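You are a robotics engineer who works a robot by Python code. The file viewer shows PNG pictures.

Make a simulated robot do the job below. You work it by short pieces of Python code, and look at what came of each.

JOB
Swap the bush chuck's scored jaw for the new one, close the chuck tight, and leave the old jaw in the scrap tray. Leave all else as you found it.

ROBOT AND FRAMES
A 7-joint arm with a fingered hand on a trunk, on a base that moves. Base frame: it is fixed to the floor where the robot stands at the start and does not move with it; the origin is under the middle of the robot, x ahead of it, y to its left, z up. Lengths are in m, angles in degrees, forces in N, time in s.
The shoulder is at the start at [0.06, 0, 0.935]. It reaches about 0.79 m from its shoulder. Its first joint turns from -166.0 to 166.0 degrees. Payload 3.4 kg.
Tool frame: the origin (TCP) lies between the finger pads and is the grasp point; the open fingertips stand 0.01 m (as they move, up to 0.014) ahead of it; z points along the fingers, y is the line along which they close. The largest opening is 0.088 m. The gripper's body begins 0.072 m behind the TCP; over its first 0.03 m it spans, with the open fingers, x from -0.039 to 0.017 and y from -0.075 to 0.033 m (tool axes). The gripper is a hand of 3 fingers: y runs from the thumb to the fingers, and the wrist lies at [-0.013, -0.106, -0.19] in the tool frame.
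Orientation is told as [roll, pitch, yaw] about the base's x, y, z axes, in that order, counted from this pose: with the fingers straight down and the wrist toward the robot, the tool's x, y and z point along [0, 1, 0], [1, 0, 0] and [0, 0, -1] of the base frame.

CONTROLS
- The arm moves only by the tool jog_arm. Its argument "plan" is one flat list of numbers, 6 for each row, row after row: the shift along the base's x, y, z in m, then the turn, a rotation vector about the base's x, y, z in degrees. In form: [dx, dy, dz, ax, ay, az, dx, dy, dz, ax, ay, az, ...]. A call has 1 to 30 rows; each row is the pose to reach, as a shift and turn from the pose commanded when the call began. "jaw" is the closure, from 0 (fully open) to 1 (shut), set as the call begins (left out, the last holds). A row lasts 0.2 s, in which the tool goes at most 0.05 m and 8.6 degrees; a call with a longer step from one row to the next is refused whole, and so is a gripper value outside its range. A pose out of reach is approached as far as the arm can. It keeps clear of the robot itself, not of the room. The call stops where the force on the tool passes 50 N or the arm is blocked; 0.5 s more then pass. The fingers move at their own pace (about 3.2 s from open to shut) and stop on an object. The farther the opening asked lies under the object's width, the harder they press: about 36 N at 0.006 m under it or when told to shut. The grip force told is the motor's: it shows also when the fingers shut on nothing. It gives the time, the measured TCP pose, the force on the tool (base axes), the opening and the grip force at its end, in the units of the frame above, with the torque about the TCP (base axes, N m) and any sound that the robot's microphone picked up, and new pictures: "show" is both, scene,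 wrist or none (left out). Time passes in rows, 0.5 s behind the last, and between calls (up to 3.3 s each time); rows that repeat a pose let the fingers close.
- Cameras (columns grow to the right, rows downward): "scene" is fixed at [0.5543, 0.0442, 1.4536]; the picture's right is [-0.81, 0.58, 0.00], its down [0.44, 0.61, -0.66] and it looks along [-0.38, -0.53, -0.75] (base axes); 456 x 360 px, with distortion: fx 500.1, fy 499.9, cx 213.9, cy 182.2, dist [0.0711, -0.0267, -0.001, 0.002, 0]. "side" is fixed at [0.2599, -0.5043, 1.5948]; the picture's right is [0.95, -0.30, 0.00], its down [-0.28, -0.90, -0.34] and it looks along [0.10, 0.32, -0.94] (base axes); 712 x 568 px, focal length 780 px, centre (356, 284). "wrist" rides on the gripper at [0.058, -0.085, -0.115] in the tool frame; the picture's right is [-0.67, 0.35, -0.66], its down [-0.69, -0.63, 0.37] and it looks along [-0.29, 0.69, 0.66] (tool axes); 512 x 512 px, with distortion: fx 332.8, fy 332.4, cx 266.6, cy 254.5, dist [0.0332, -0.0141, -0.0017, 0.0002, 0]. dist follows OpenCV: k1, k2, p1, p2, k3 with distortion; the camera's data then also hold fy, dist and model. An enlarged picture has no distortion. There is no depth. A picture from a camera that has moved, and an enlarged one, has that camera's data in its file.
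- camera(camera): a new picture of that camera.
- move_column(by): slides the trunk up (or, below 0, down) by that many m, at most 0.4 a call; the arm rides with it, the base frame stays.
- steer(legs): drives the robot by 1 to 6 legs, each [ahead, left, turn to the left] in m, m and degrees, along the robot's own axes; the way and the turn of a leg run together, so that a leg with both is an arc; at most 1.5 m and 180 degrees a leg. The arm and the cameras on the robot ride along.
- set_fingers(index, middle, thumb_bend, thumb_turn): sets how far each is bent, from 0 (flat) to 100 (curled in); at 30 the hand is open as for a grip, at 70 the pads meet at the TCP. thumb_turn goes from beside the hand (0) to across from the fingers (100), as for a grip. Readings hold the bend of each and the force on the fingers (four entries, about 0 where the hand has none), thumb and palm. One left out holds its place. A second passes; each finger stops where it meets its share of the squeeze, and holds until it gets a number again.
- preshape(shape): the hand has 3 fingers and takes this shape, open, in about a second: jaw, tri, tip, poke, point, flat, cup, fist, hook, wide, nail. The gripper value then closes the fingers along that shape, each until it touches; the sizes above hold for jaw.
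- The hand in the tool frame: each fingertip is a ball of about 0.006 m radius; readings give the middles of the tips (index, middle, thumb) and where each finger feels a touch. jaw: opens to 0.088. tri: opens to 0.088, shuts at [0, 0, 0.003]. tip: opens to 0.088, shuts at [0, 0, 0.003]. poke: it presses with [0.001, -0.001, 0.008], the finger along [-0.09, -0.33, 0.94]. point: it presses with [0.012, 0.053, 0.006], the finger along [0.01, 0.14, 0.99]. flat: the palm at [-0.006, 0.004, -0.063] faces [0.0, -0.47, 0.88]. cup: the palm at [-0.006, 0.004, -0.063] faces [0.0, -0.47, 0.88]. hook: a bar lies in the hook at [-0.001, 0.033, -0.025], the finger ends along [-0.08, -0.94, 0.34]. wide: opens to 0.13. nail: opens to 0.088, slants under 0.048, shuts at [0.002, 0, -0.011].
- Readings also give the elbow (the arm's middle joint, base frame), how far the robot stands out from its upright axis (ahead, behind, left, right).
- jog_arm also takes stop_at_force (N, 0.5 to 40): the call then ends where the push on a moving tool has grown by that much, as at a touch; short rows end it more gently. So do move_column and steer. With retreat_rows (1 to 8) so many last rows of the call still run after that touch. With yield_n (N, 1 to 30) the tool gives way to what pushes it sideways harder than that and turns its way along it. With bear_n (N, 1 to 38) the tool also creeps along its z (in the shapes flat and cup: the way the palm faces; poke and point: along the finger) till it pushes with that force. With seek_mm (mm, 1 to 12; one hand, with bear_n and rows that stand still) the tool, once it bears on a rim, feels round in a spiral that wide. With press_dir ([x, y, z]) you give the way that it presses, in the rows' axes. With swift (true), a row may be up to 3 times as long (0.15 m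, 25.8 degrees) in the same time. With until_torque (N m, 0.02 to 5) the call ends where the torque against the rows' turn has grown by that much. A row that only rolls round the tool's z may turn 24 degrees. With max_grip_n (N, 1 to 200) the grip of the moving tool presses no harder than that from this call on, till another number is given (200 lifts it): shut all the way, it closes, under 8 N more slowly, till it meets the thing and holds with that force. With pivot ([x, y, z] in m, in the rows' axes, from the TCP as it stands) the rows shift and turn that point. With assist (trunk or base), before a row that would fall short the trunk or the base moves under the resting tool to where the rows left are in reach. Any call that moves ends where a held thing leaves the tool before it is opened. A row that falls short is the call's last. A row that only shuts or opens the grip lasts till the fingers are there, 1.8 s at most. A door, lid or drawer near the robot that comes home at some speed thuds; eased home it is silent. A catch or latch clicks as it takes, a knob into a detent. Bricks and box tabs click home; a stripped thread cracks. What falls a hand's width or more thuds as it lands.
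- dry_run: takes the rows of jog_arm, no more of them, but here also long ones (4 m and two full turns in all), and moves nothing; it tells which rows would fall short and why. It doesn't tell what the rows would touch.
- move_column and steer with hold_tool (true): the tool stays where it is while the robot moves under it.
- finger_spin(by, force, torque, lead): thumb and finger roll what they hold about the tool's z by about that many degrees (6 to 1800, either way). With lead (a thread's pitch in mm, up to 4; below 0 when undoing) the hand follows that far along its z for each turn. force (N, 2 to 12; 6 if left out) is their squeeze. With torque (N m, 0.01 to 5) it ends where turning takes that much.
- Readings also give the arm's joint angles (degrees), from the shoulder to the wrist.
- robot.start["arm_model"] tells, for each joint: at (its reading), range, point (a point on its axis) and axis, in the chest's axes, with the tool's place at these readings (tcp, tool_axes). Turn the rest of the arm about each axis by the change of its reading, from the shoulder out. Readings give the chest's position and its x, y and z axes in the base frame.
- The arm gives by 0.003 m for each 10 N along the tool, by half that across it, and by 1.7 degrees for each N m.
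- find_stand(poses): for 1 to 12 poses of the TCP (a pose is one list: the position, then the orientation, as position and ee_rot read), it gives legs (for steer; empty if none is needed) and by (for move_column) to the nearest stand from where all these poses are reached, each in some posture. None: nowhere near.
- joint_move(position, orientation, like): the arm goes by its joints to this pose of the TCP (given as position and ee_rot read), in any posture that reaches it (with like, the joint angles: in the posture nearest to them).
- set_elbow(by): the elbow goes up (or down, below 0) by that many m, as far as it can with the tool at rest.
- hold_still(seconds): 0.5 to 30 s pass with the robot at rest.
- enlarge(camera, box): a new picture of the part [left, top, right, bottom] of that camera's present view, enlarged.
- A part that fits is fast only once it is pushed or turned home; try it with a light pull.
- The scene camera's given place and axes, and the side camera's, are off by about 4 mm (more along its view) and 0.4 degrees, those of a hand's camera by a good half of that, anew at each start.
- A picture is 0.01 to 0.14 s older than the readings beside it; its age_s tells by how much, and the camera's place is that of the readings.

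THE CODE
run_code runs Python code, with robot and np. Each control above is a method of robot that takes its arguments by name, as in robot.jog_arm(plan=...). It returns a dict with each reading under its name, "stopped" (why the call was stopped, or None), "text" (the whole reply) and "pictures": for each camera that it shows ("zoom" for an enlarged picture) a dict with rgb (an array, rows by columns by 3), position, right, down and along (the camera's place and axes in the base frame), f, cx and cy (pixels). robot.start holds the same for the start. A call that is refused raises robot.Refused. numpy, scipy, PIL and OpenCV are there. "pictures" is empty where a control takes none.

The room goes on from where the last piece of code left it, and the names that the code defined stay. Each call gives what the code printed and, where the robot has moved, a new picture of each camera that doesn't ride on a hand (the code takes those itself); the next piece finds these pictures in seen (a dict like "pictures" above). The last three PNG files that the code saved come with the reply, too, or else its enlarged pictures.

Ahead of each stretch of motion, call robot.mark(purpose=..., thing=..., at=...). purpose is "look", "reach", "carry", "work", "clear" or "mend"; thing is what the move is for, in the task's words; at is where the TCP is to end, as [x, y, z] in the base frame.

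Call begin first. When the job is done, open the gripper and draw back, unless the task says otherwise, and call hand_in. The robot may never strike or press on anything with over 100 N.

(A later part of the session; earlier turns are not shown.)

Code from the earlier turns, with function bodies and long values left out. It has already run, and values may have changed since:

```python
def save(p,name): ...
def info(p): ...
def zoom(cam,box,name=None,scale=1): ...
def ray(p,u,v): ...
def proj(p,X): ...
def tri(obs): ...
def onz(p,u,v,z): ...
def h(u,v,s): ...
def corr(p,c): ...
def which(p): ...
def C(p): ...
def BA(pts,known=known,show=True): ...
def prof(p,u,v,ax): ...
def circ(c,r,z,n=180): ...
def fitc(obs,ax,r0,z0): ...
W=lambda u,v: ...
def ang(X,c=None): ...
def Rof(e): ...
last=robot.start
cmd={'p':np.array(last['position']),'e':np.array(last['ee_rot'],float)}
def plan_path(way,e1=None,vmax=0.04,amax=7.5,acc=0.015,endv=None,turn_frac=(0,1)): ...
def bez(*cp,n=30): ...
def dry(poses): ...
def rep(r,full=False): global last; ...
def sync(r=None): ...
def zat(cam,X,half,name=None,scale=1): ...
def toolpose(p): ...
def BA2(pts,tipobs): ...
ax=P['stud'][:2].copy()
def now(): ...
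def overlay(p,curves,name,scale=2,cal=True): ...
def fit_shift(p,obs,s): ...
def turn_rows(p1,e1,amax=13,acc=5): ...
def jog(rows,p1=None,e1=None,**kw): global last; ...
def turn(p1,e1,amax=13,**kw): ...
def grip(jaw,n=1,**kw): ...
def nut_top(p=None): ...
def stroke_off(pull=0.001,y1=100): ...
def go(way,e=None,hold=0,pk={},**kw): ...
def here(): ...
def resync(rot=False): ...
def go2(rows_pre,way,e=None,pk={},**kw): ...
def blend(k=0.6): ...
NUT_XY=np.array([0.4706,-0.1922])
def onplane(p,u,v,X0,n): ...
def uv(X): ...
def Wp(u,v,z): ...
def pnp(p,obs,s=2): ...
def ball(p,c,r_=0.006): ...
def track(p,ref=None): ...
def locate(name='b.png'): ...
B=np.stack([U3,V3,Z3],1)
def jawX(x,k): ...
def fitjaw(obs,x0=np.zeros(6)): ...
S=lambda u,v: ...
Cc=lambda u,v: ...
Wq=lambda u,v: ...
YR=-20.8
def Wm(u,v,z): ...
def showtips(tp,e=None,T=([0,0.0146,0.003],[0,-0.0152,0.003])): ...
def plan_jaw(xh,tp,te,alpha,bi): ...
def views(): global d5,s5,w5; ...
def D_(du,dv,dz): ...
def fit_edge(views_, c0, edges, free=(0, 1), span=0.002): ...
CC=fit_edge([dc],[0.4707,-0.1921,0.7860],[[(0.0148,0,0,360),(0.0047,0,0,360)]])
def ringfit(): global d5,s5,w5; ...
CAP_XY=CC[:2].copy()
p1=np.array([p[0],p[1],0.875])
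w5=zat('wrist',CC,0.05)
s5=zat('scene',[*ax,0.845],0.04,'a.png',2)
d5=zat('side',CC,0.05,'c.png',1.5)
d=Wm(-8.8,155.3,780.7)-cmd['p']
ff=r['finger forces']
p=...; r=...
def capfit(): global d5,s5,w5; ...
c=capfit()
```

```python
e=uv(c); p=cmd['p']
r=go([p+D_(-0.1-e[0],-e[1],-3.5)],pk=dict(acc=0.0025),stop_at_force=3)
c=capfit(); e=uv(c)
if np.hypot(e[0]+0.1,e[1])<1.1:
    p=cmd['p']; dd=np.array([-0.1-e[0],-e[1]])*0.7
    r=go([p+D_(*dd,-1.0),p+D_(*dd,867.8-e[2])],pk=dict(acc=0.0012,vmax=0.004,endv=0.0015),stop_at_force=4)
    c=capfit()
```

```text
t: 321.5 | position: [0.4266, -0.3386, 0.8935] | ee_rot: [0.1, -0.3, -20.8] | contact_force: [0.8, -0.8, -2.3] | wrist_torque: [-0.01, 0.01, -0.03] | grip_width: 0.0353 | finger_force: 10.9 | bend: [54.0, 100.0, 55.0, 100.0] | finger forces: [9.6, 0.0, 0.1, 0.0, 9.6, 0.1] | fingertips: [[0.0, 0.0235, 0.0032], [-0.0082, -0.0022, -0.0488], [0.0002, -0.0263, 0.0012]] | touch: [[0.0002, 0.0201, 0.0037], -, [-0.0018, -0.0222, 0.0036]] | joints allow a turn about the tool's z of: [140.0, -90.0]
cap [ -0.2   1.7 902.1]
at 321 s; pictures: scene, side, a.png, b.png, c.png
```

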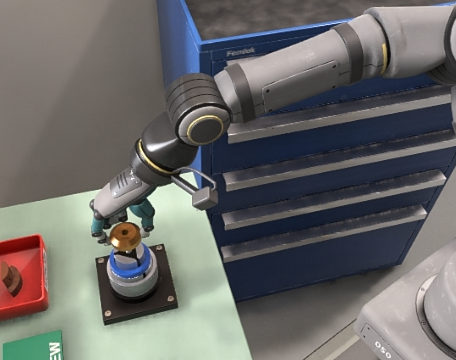

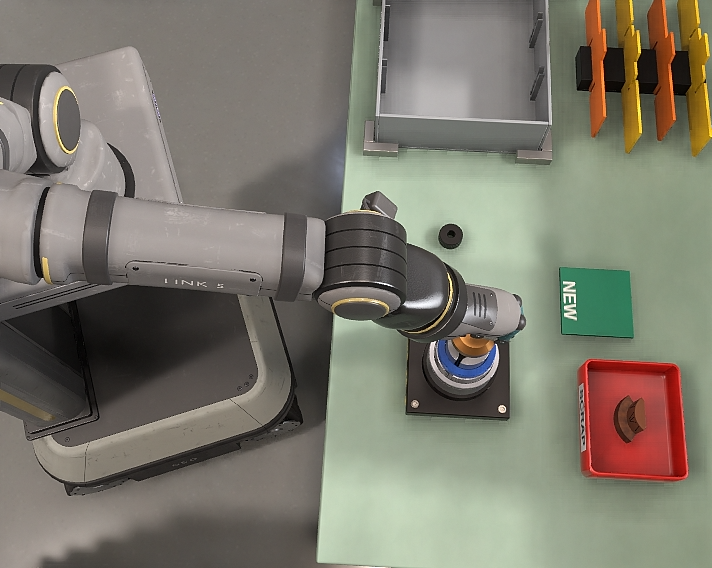

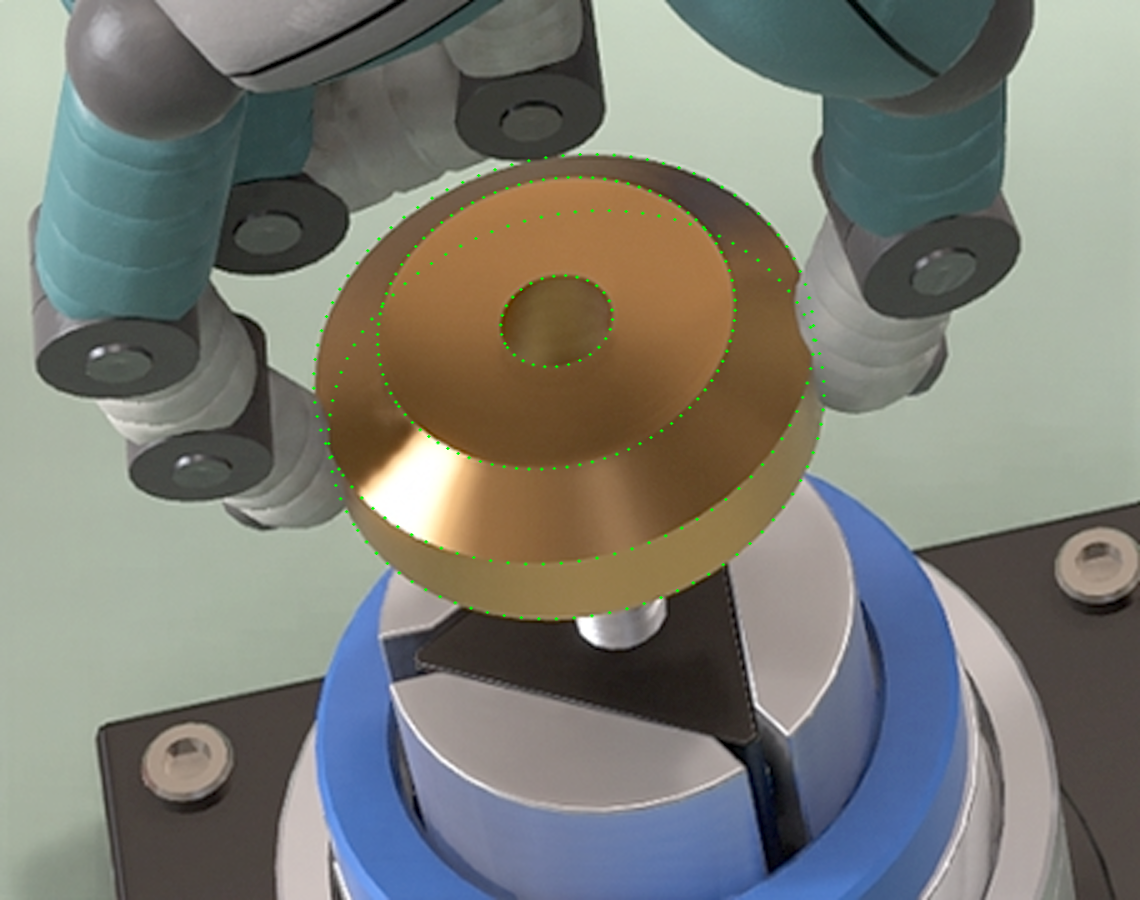

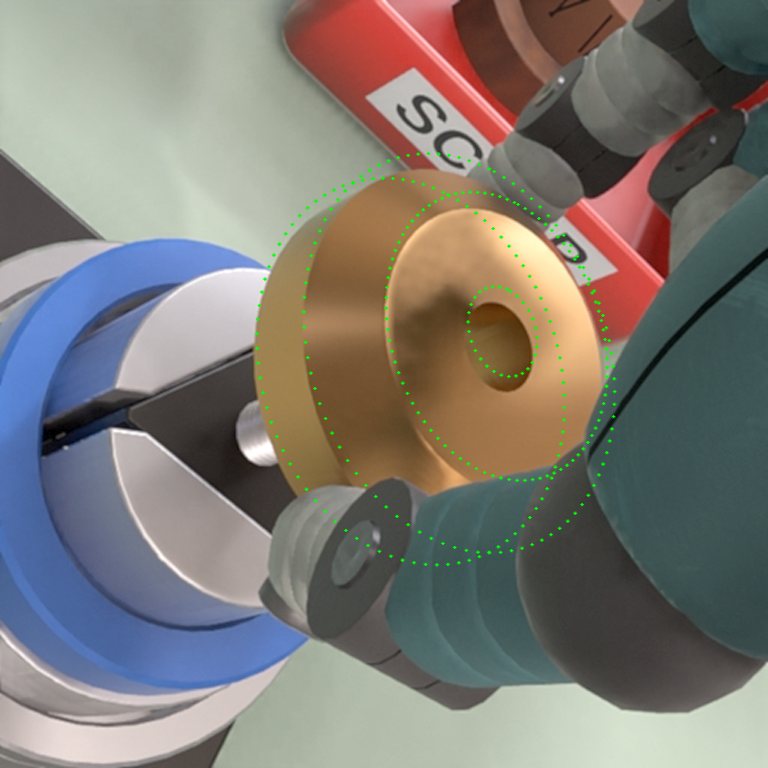

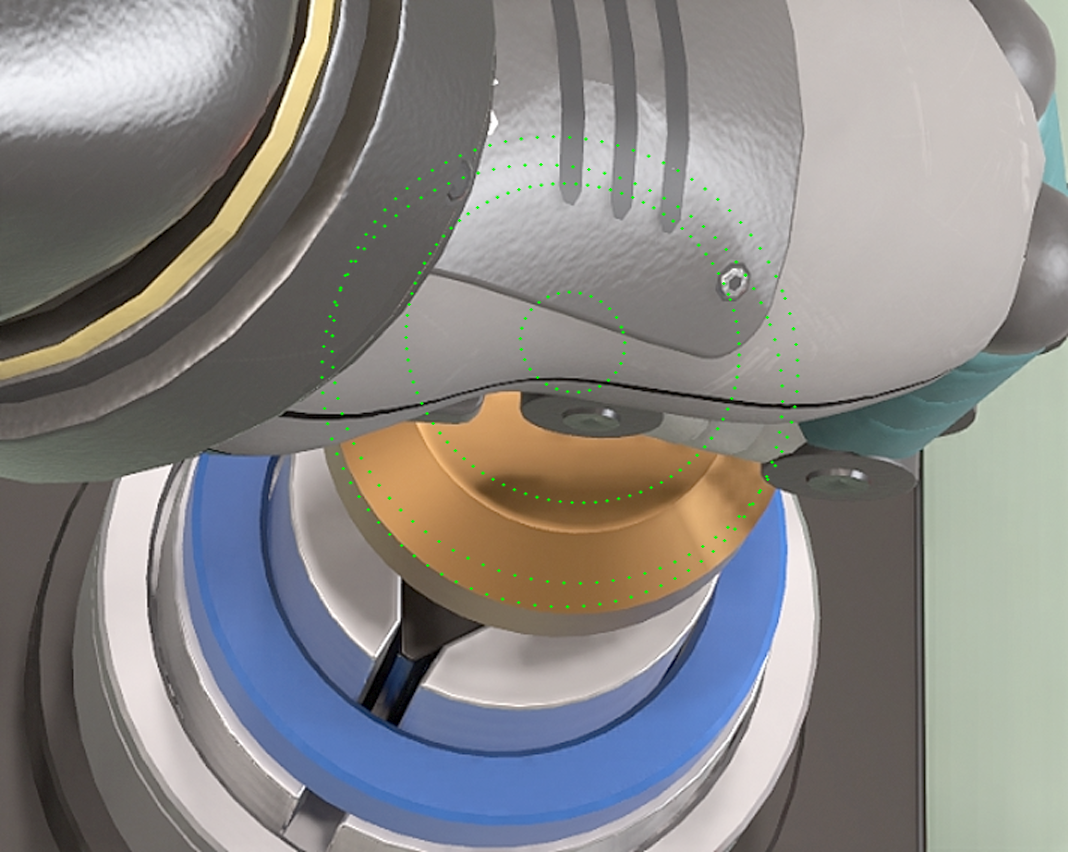

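```python
def capfit(c0):
    global s5,d5,w5
    s5=zat('scene',[*ax,0.875],0.04); d5=zat('side',[*ax,0.875],0.04); w5=zat('wrist',[*ax,0.87],0.045,'b.png',1.5)
    c=fit_edge([s5,d5],c0,[[(0.015,0,0,360),(0.0211,-0.005,195,300),(0.0211,-0.005,20,130)],[(0.0211,-0.0137,200,300),(0.0211,-0.005,200,300)]],free=(0,1,2),span=0.001)
    cv=[circ(c,.015,c[2]),circ(c,.0047,c[2],60),circ(c,.0211,c[2]-.005),circ(c,.0211,c[2]-.0137)]
    overlay(s5,cv,'a.png',2.5); overlay(d5,cv,'c.png',1.5); print('cap',uv(c)); return c
c=capfit(Wm(-0.1,-0.2,898.7)); e=uv(c)
if np.hypot(e[0]+0.1,e[1])<1.0:
    p=cmd['p']; dd=np.array([-0.1-e[0],-e[1]])*0.7
    r=go([p+D_(*dd,-1.0),p+D_(*dd,867.8-e[2])],pk=dict(acc=0.0012,vmax=0.004,endv=0.0015),stop_at_force=4)
    c=capfit(Wm(0,0,max(869.4,last['position'][2]*1000+5)))
```

```text
cap [ -0.1  -0.4 899.3]
t: 324.0 | position: [0.4274, -0.337, 0.8634] | ee_rot: [0.0, -0.6, -20.9] | contact_force: [-1.0, -0.8, 2.6] | wrist_torque: [0.0, 0.0, 0.01] | grip_width: 0.0352 | finger_force: 11.0 | bend: [54.0, 100.0, 55.0, 100.0] | finger forces: [9.2, 0.0, 0.0, 0.1, 10.2, 0.0] | fingertips: [[0.0, 0.0235, 0.0032], [-0.0082, -0.0022, -0.0488], [0.0002, -0.0263, 0.0012]] | touch: [[-0.0007, 0.019, 0.0029], -, [-0.0013, -0.0215, 0.0011]] | joints allow a turn about the tool's z of: [140.0, -100.0]
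cap [  0.2   0.8 869.6]
at 324 s; pictures: scene, side, b.png, a.png, c.png
```

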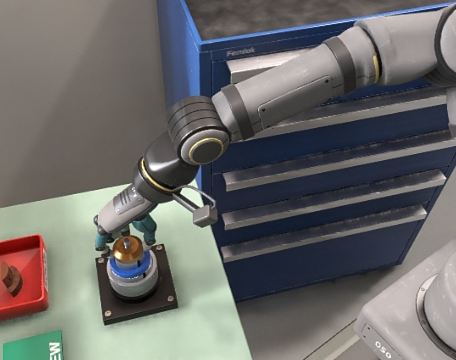

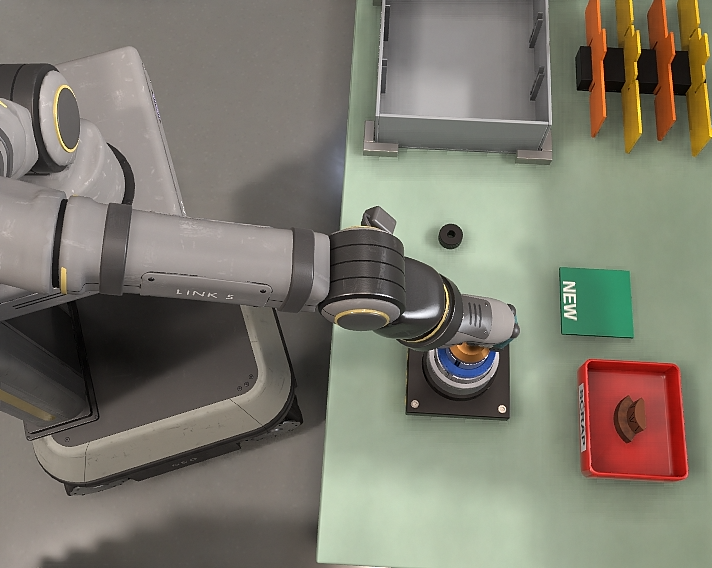

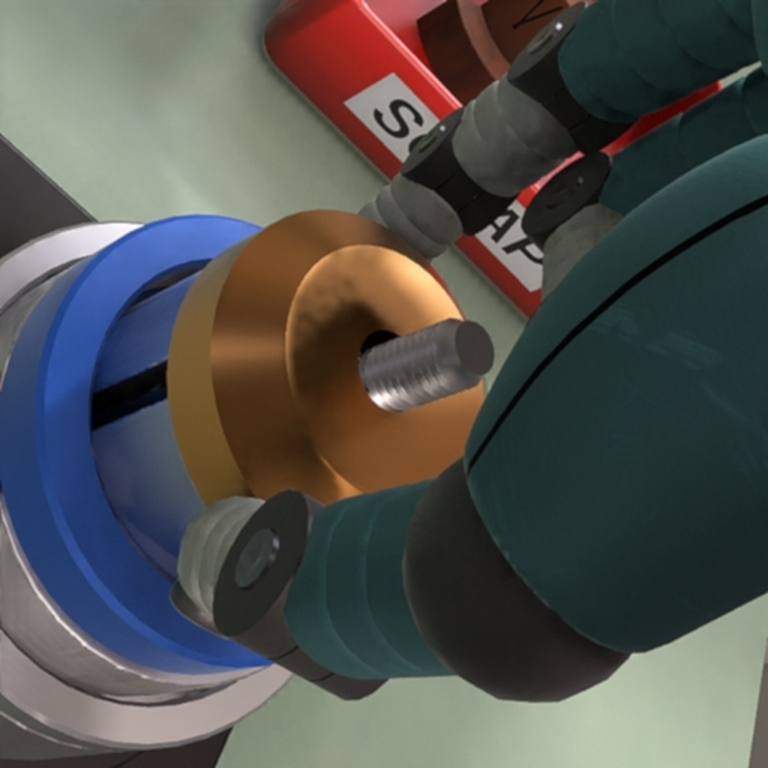

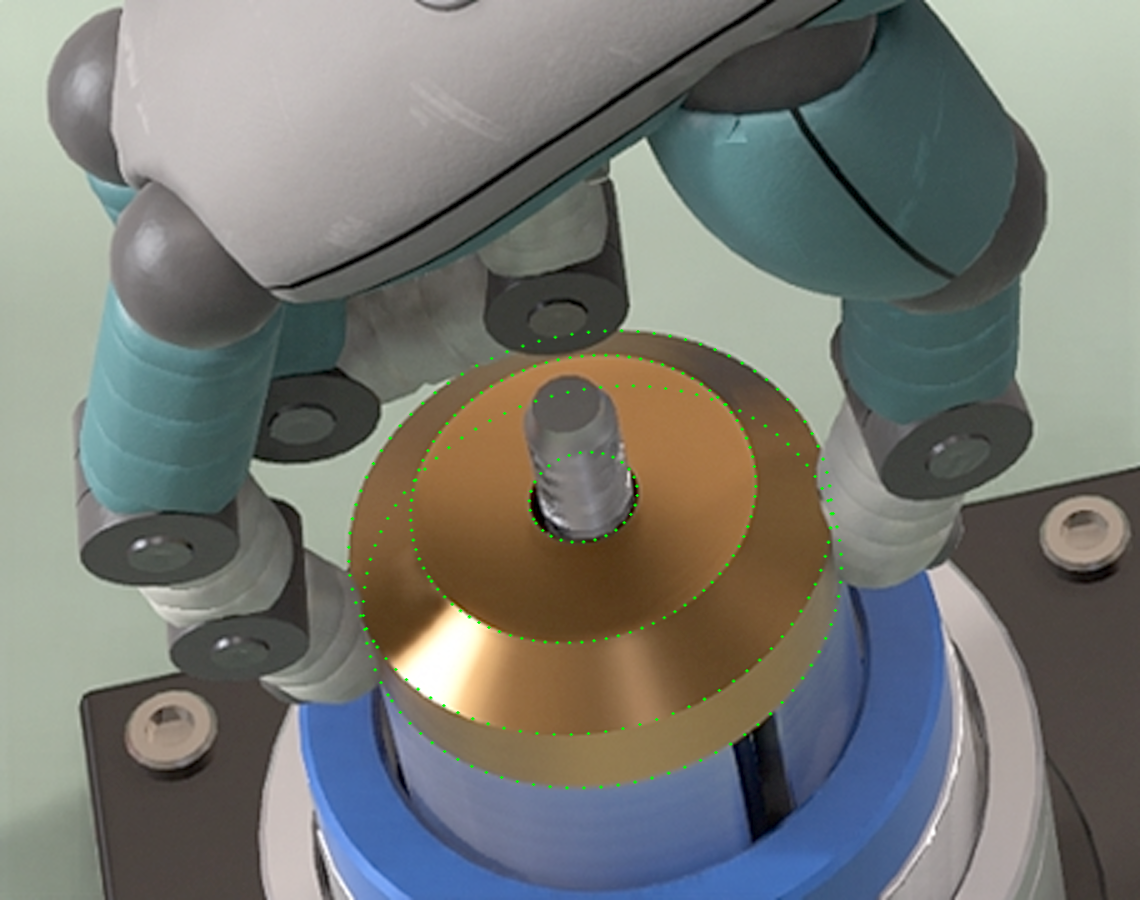

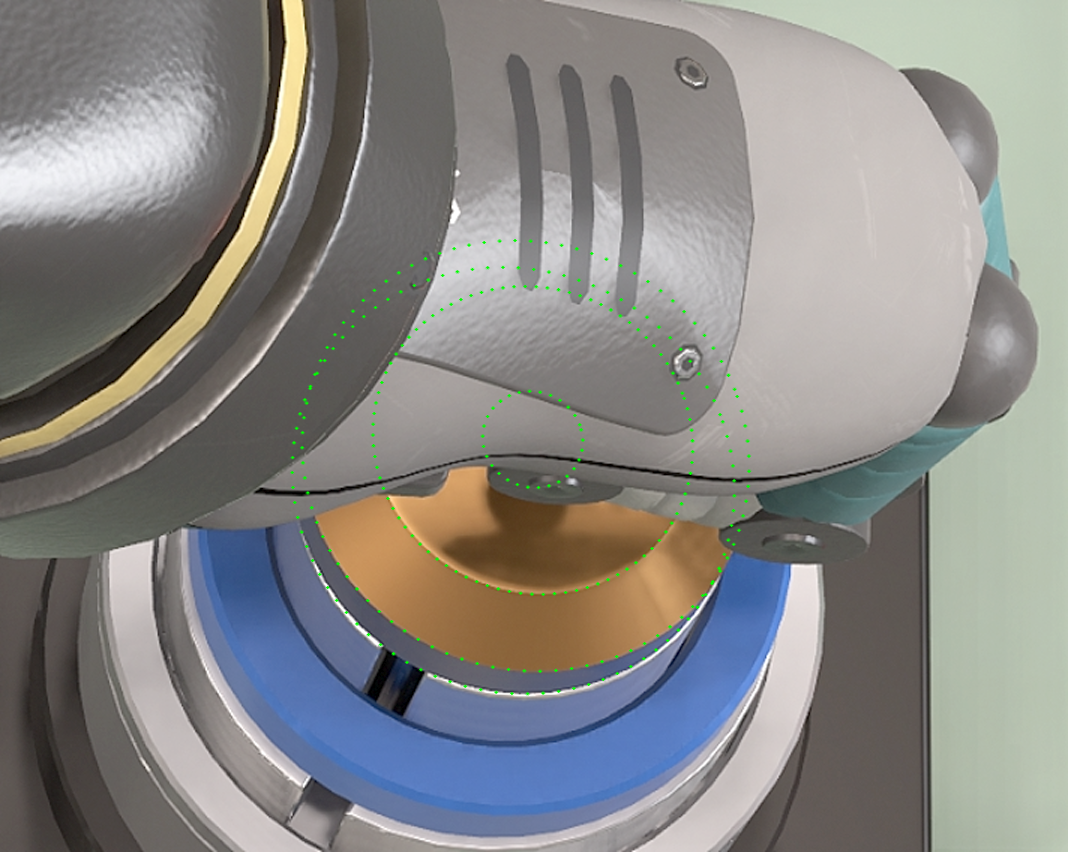

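```python
dn=zat('side',[*NUT_XY,0.77],0.025)
NC=fit_edge([dn],[0.4704,-0.1926,0.7728],[[(0.0135,0,-10,150),(0.0135,-0.0128,190,300)]]); print(NC)
overlay(dn,[circ(NC,.0135,NC[2]),circ(NC,.0135,NC[2]-.0128),circ(NC,.0045,NC[2],60)],'a.png',1.2)
NUT_XY=NC[:2].copy()
robot.mark(purpose='clear',thing="the bush chuck's brass cap",at=[*map(float,ax),0.866])
resync(True); cmd['p'][2]-=0.001
r=jog([[0,0,0.0007,0,0,0],[0,0,0.0015,0,0,0]],cmd['p']+[0,0,0.0015],jaw=0.38); rep(r)
robot.mark(purpose='reach',thing="the bush chuck's nut",at=[*map(float,NUT_XY),0.771])
p=cmd['p']; p1=np.array([p[0],p[1],0.880])
r=go([p1]+bez(p1,p1+[0,0,0.05],[*NUT_XY,0.93],[*NUT_XY,0.85],[*NUT_XY,0.779]),[0,0,YR],pk=dict(vmax=0.035,acc=0.010,endv=0.006))
print(uv(here()[0]),uv(NC))
w5=zat('wrist',NC,0.045)
c=fit_edge([w5],NC,[[(0.0135,0,-90,10),(0.0135,-0.0128,50,130),(0.0135,0,60,180)]]); print('tool by nut',uv(toolpose(w5)[0]+NC-c))
overlay(w5,[circ(c,.0135,c[2]),circ(c,.0135,c[2]-.0128)],'b.png')
d5=zat('side',NC,0.05,'c.png',1.5)
```

```text
[ 0.4701 -0.1928  0.7728]
t: 325.6 | position: [0.4269, -0.3375, 0.8631] | ee_rot: [0.0, -0.2, -20.9] | contact_force: [-0.5, 0.2, 0.9] | wrist_torque: [0.0, 0.03, -0.03] | grip_width: 0.0554 | finger_force: 0.0 | bend: [45.0, 93.0, 45.0, 100.0] | finger forces: [0.0, 0.1, 0.0, 0.1, 0.0, 0.1] | fingertips: [[-0.0001, 0.0332, 0.0045], [-0.0079, -0.0028, -0.0399], [-0.0001, -0.0341, 0.0014]] | joints allow a turn about the tool's z of: [140.0, -100.0]
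t: 328.5 | position: [0.47, -0.1926, 0.7792] | ee_rot: [0.2, 0.0, -20.8] | contact_force: [0.0, 0.8, -0.5] | wrist_torque: [-0.02, 0.02, 0.01] | grip_width: 0.0554 | finger_force: 0.1 | bend: [45.0, 93.0, 45.0, 100.0] | finger forces: [0.0, 0.1, 0.0, 0.1, 0.0, 0.1] | fingertips: [[-0.0001, 0.0332, 0.0045], [-0.0079, -0.0028, -0.0399], [-0.0001, -0.0341, 0.0014]] | joints allow a turn about the tool's z of: [150.0, -190.0]
[-11.4 153.5 779.4] [-10.5 153.4 772.8]
tool by nut [-11.7 152.8 779.6]
at 328 s; pictures: scene, side, a.png, b.png, c.png
```

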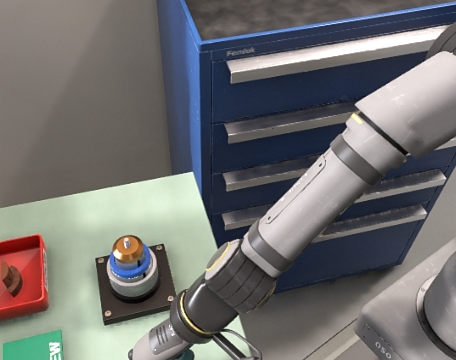

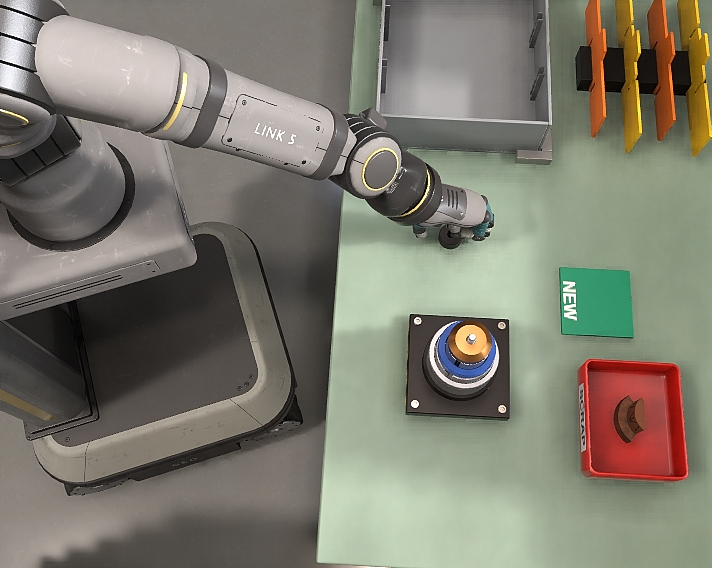

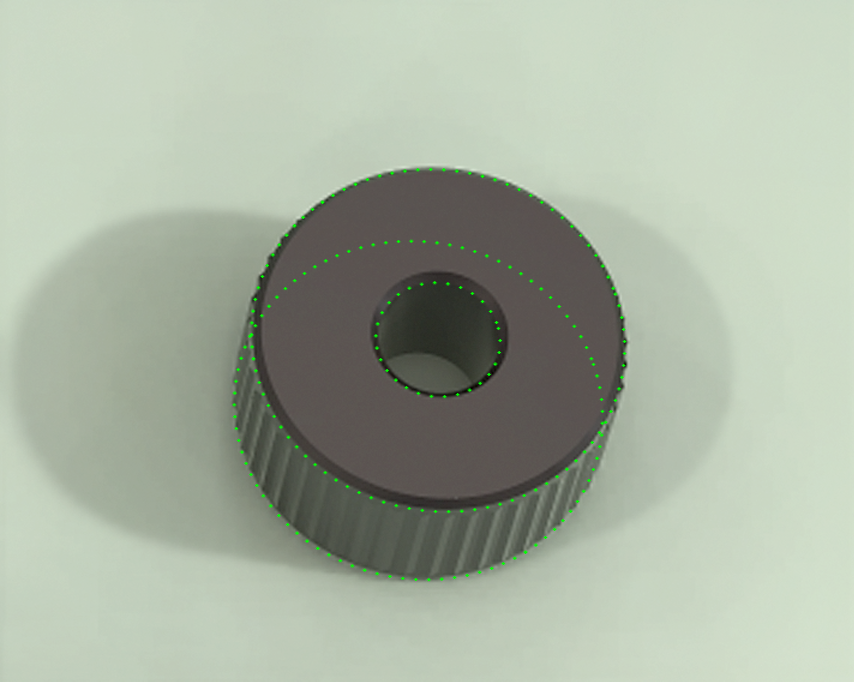

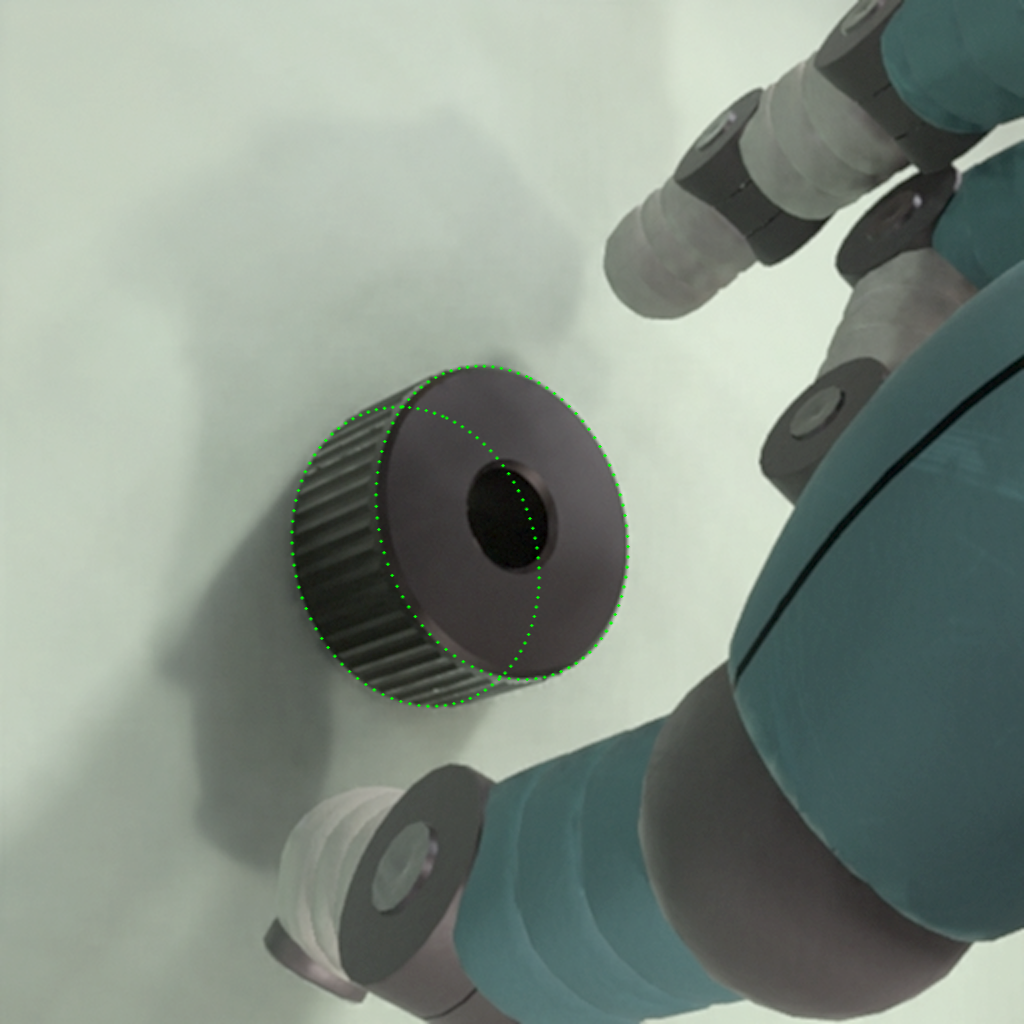

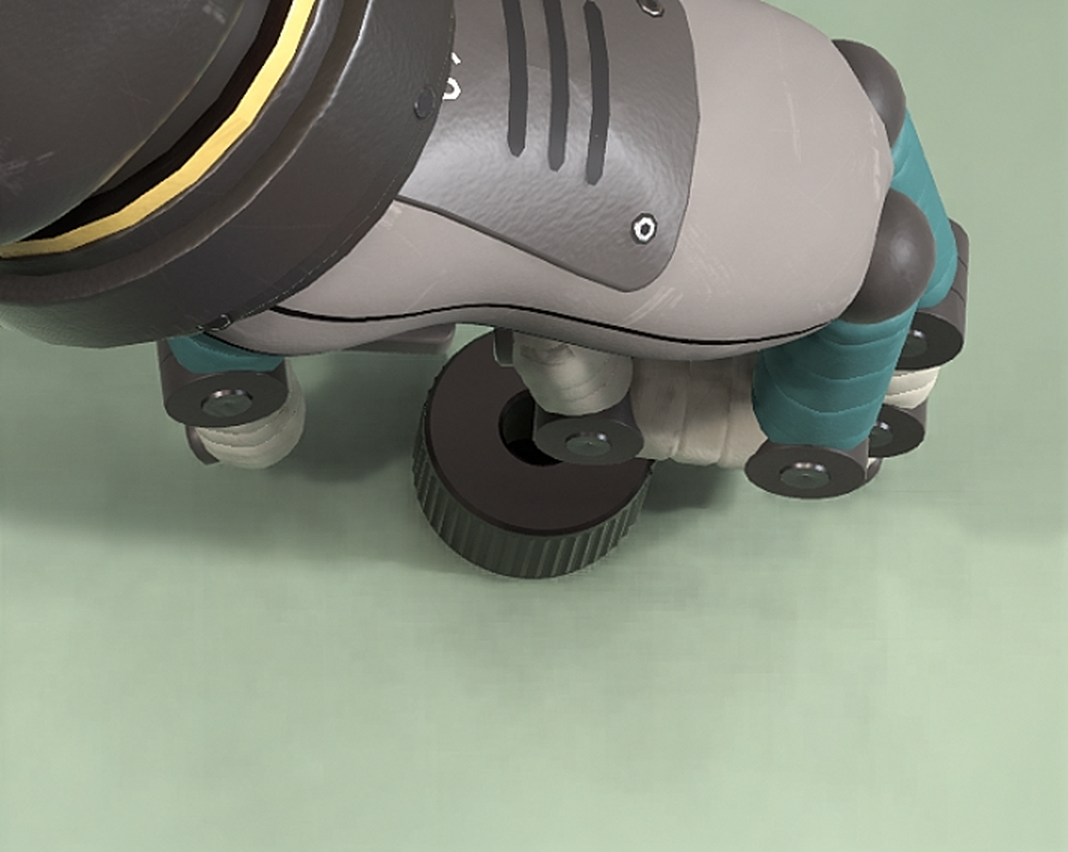

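```python
cmd['p']=Wm(-11.4,153.1,779.4)
r=go([Wm(-10.3,153.5,771.6)],pk=dict(acc=0.003,vmax=0.003),jaw=0.58,stop_at_force=3)
r=grip(1.0,max_grip_n=8); rep(r)
print(uv(here()[0]))
ff=r['finger forces']
if ff[4]>3 and ff[0]>3:
    robot.mark(purpose='carry',thing="the bush chuck's nut",at=[*map(float,ax),0.886])
    p=cmd['p']; way=bez(p,p+[0,0,0.13],p+[0,0,0.18],[*ax,0.95],[*ax,0.925],[*ax,0.9005])
    r=go(way,pk=dict(vmax=0.03,acc=0.008,endv=0.004))
print(here())
def nutfit(c0,span=0.002):
    global s5,d5,w5
    s5=zat('scene',[*ax,0.885],0.035); d5=zat('side',[*ax,0.885],0.035); w5=zat('wrist',[*ax,0.88],0.04,'b.png',1.5)
    c=fit_edge([s5,d5],c0,[[(0.0135,0,200,310),(0.0135,-0.0128,20,120)],[(0.0135,-0.0128,210,290)]],free=(0,1,2),span=span)
    cv=[circ(c,.0135,c[2]),circ(c,.005,c[2]+.0006,60),circ(c,.0135,c[2]-.0128)]
    overlay(s5,cv,'a.png',2.5); overlay(d5,cv,'c.png',1.5); print('nut',uv(c)); return c
c=nutfit(here()[0]+[0,0,0.001])
for y in(60,80,-120,-150,-180): print(y,dry([[*ax,.885,0,0,y]]).split('finger')[0])
```

```text
t: 329.9 | position: [0.4689, -0.1935, 0.7712] | ee_rot: [0.2, 0.1, -20.9] | contact_force: [0.4, -0.8, -0.4] | wrist_torque: [0.01, 0.01, 0.05] | grip_width: 0.0366 | finger_force: 0.0 | bend: [53.0, 93.0, 52.0, 100.0] | finger forces: [0.0, 0.0, 0.0, 0.1, 0.0, 0.0] | fingertips: [[-0.0004, 0.0243, 0.0033], [-0.0082, -0.0027, -0.0397], [-0.0012, -0.0252, 0.0017]] | joints allow a turn about the tool's z of: [150.0, 0.0]
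t: 331.5 | position: [0.4689, -0.1936, 0.7711] | ee_rot: [0.2, 0.1, -20.9] | contact_force: [0.2, 0.2, -0.2] | mean force: [0.11, -0.16, 0.29] | wrist_torque: [0.04, -0.01, 0.02] | grip_width: 0.0234 | finger_force: 7.5 | bend: [61.0, 96.0, 58.0, 100.0] | finger forces: [7.3, 0.0, 0.1, 0.1, 7.3, 0.0] | fingertips: [[0.0002, 0.0149, 0.0028], [-0.0072, -0.0026, -0.0432], [0.0005, -0.0195, 0.0017]] | touch: [[0.0013, 0.0127, 0.0026], -, [-0.0006, -0.0148, 0.0018]] | joints allow a turn about the tool's z of: [150.0, 0.0]
[-11.4 152.7 771.1]
t: 334.9 | position: [0.4267, -0.3396, 0.9009] | ee_rot: [0.3, 0.4, -20.8] | contact_force: [-0.1, 1.0, -0.5] | wrist_torque: [0.03, 0.04, 0.0] | grip_width: 0.0227 | finger_force: 8.3 | bend: [62.0, 100.0, 58.0, 100.0] | finger forces: [6.9, 0.0, 0.0, 0.0, 7.0, 0.1] | fingertips: [[0.0002, 0.0149, 0.0028], [-0.0071, -0.0029, -0.0482], [0.0005, -0.0195, 0.0017]] | touch: [[0.0015, 0.012, 0.0029], -, [0.0002, -0.0146, 0.0021]] | joints allow a turn about the tool's z of: [130.0, -90.0]
(array([ 0.4255, -0.3401,  0.9006]), array([  0.1827,   0.3544, -20.8667]))
nut [ -1.    1.5 901.8]
60 every row is in reach

80 would fall short: row 1 (row 1: joint 6 at its end (1 is at the shoulder); short by 0.001 m and 5.0 degrees; the last pose is in reach with the trunk moved by 0.05 m; with assist the robot looks for a place from which the rows are in reach)

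-120 every row is in reach

-150 every row is in reach

-180 would fall short: row 1 (row 1: joint 3, 6 at its end (1 is at the shoulder); short by 0.002 m and 15.0 degrees; the last pose is in reach with the trunk moved by 0.05 m; with assist the robot looks for a place from which the rows are in reach)
at 335 s; pictures: scene, side, b.png, a.png, c.png
```

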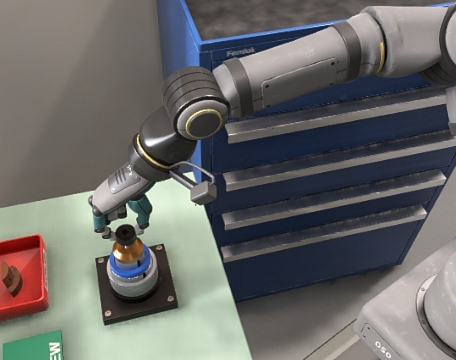

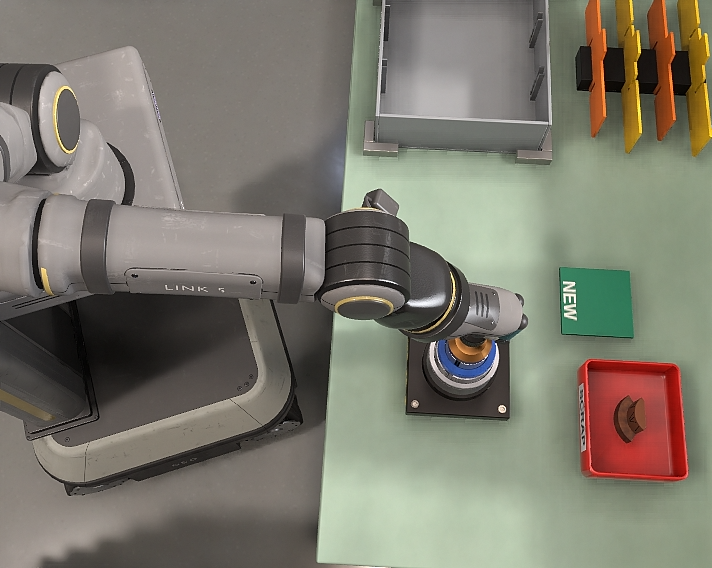

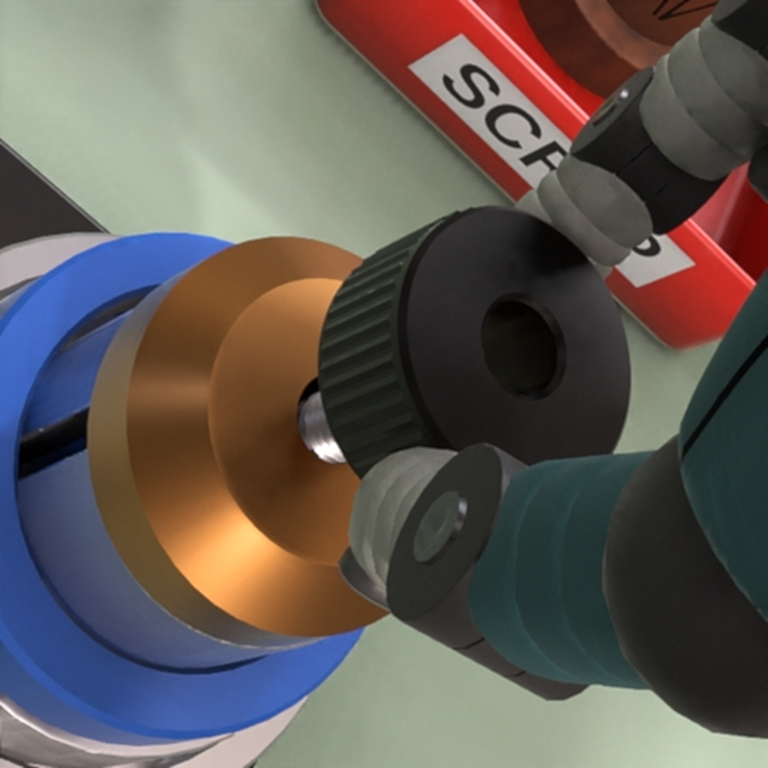

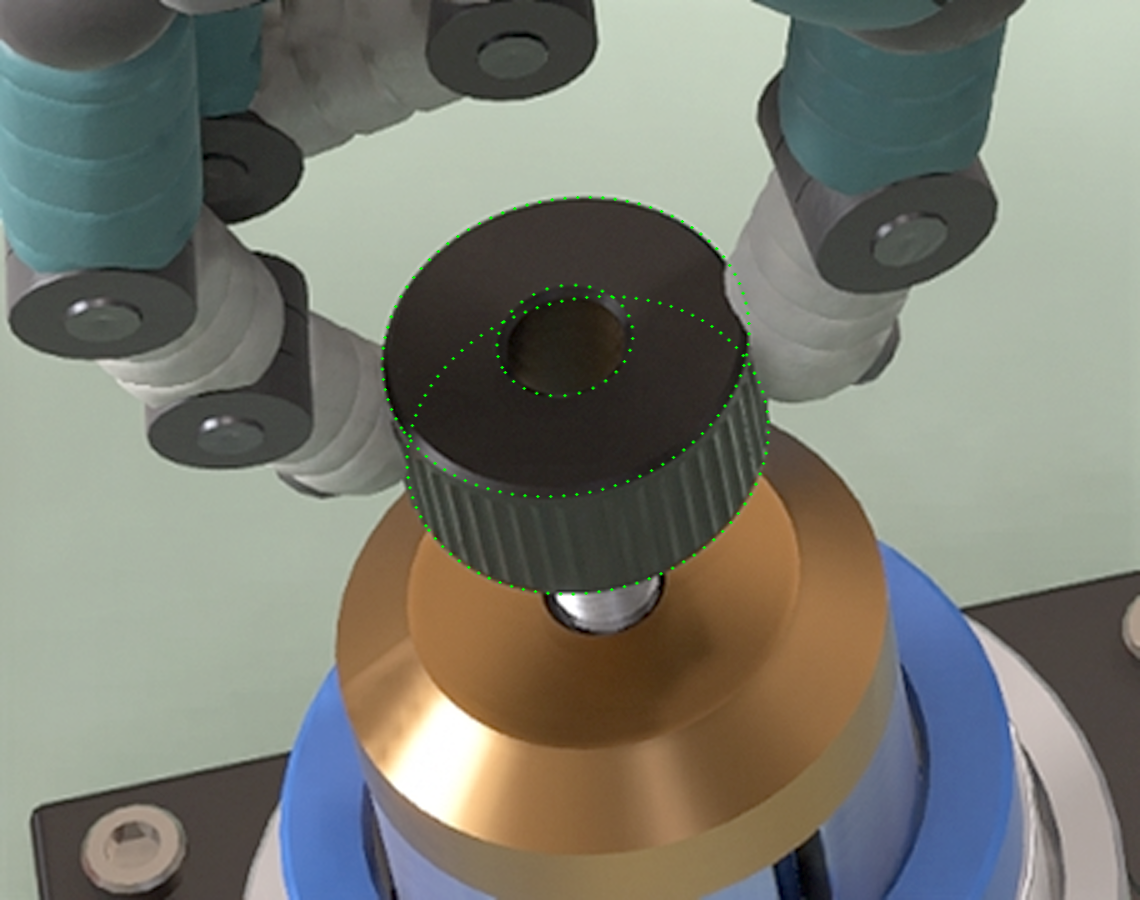

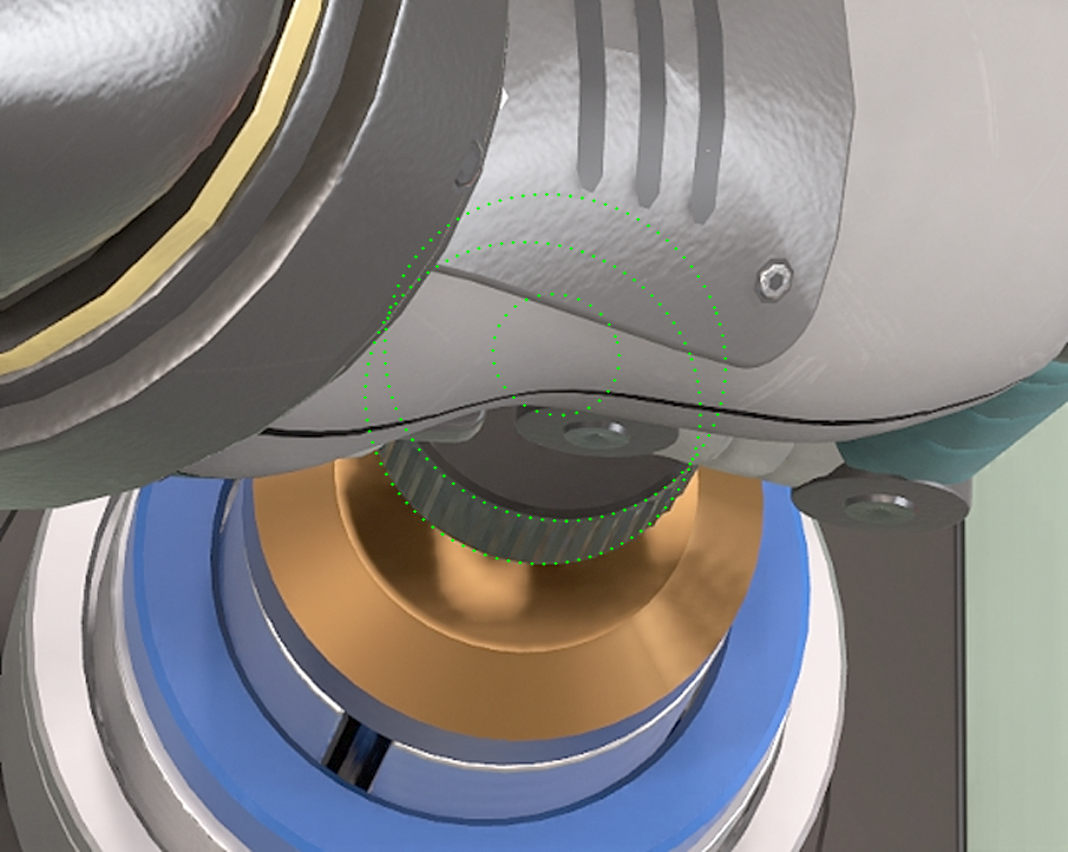

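```python
offs=[c-here()[0]]
e=uv(c); p=cmd['p']
r=go([p+D_(-0.1-e[0],-e[1],-3.8)],pk=dict(acc=0.0025),stop_at_force=3)
c=nutfit(Wm(-0.1,0,e[2]-3.4),0.0012); e=uv(c); offs.append(c-here()[0])
if np.hypot(e[0]+0.1,e[1])<0.9:
    p=cmd['p']; dd=np.array([-0.1-e[0],-e[1]])*0.6
    r=go([p+D_(*dd,-1.0),p+D_(*dd,886.0-e[2])],pk=dict(acc=0.0012,vmax=0.0025,endv=0.0012),stop_at_force=3)
    c=nutfit(Wm(0,0,max(887.6,last['position'][2]*1000+1)),0.0012); offs.append(c-here()[0])
print([B.T@o for o in offs])
```

```text
t: 336.1 | position: [0.4246, -0.3425, 0.8964] | ee_rot: [0.3, 0.4, -20.8] | contact_force: [0.1, 0.4, -0.1] | wrist_torque: [-0.01, 0.0, 0.01] | grip_width: 0.0217 | finger_force: 8.0 | bend: [61.0, 100.0, 59.0, 100.0] | finger forces: [6.5, 0.1, 0.0, 0.0, 6.5, 0.0] | fingertips: [[-0.0001, 0.0167, 0.0031], [-0.0064, -0.0027, -0.0485], [0.0011, -0.0183, 0.0024]] | touch: [[0.0007, 0.0126, 0.0026], -, [-0.0003, -0.0139, 0.0016]] | joints allow a turn about the tool's z of: [140.0, -90.0]
nut [ -0.9  -0.9 897. ]
[array([-0.0012,  0.0016,  0.0012]), array([-0.0008,  0.0012,  0.0012])]
at 336 s; pictures: scene, side, b.png, a.png, c.png
```

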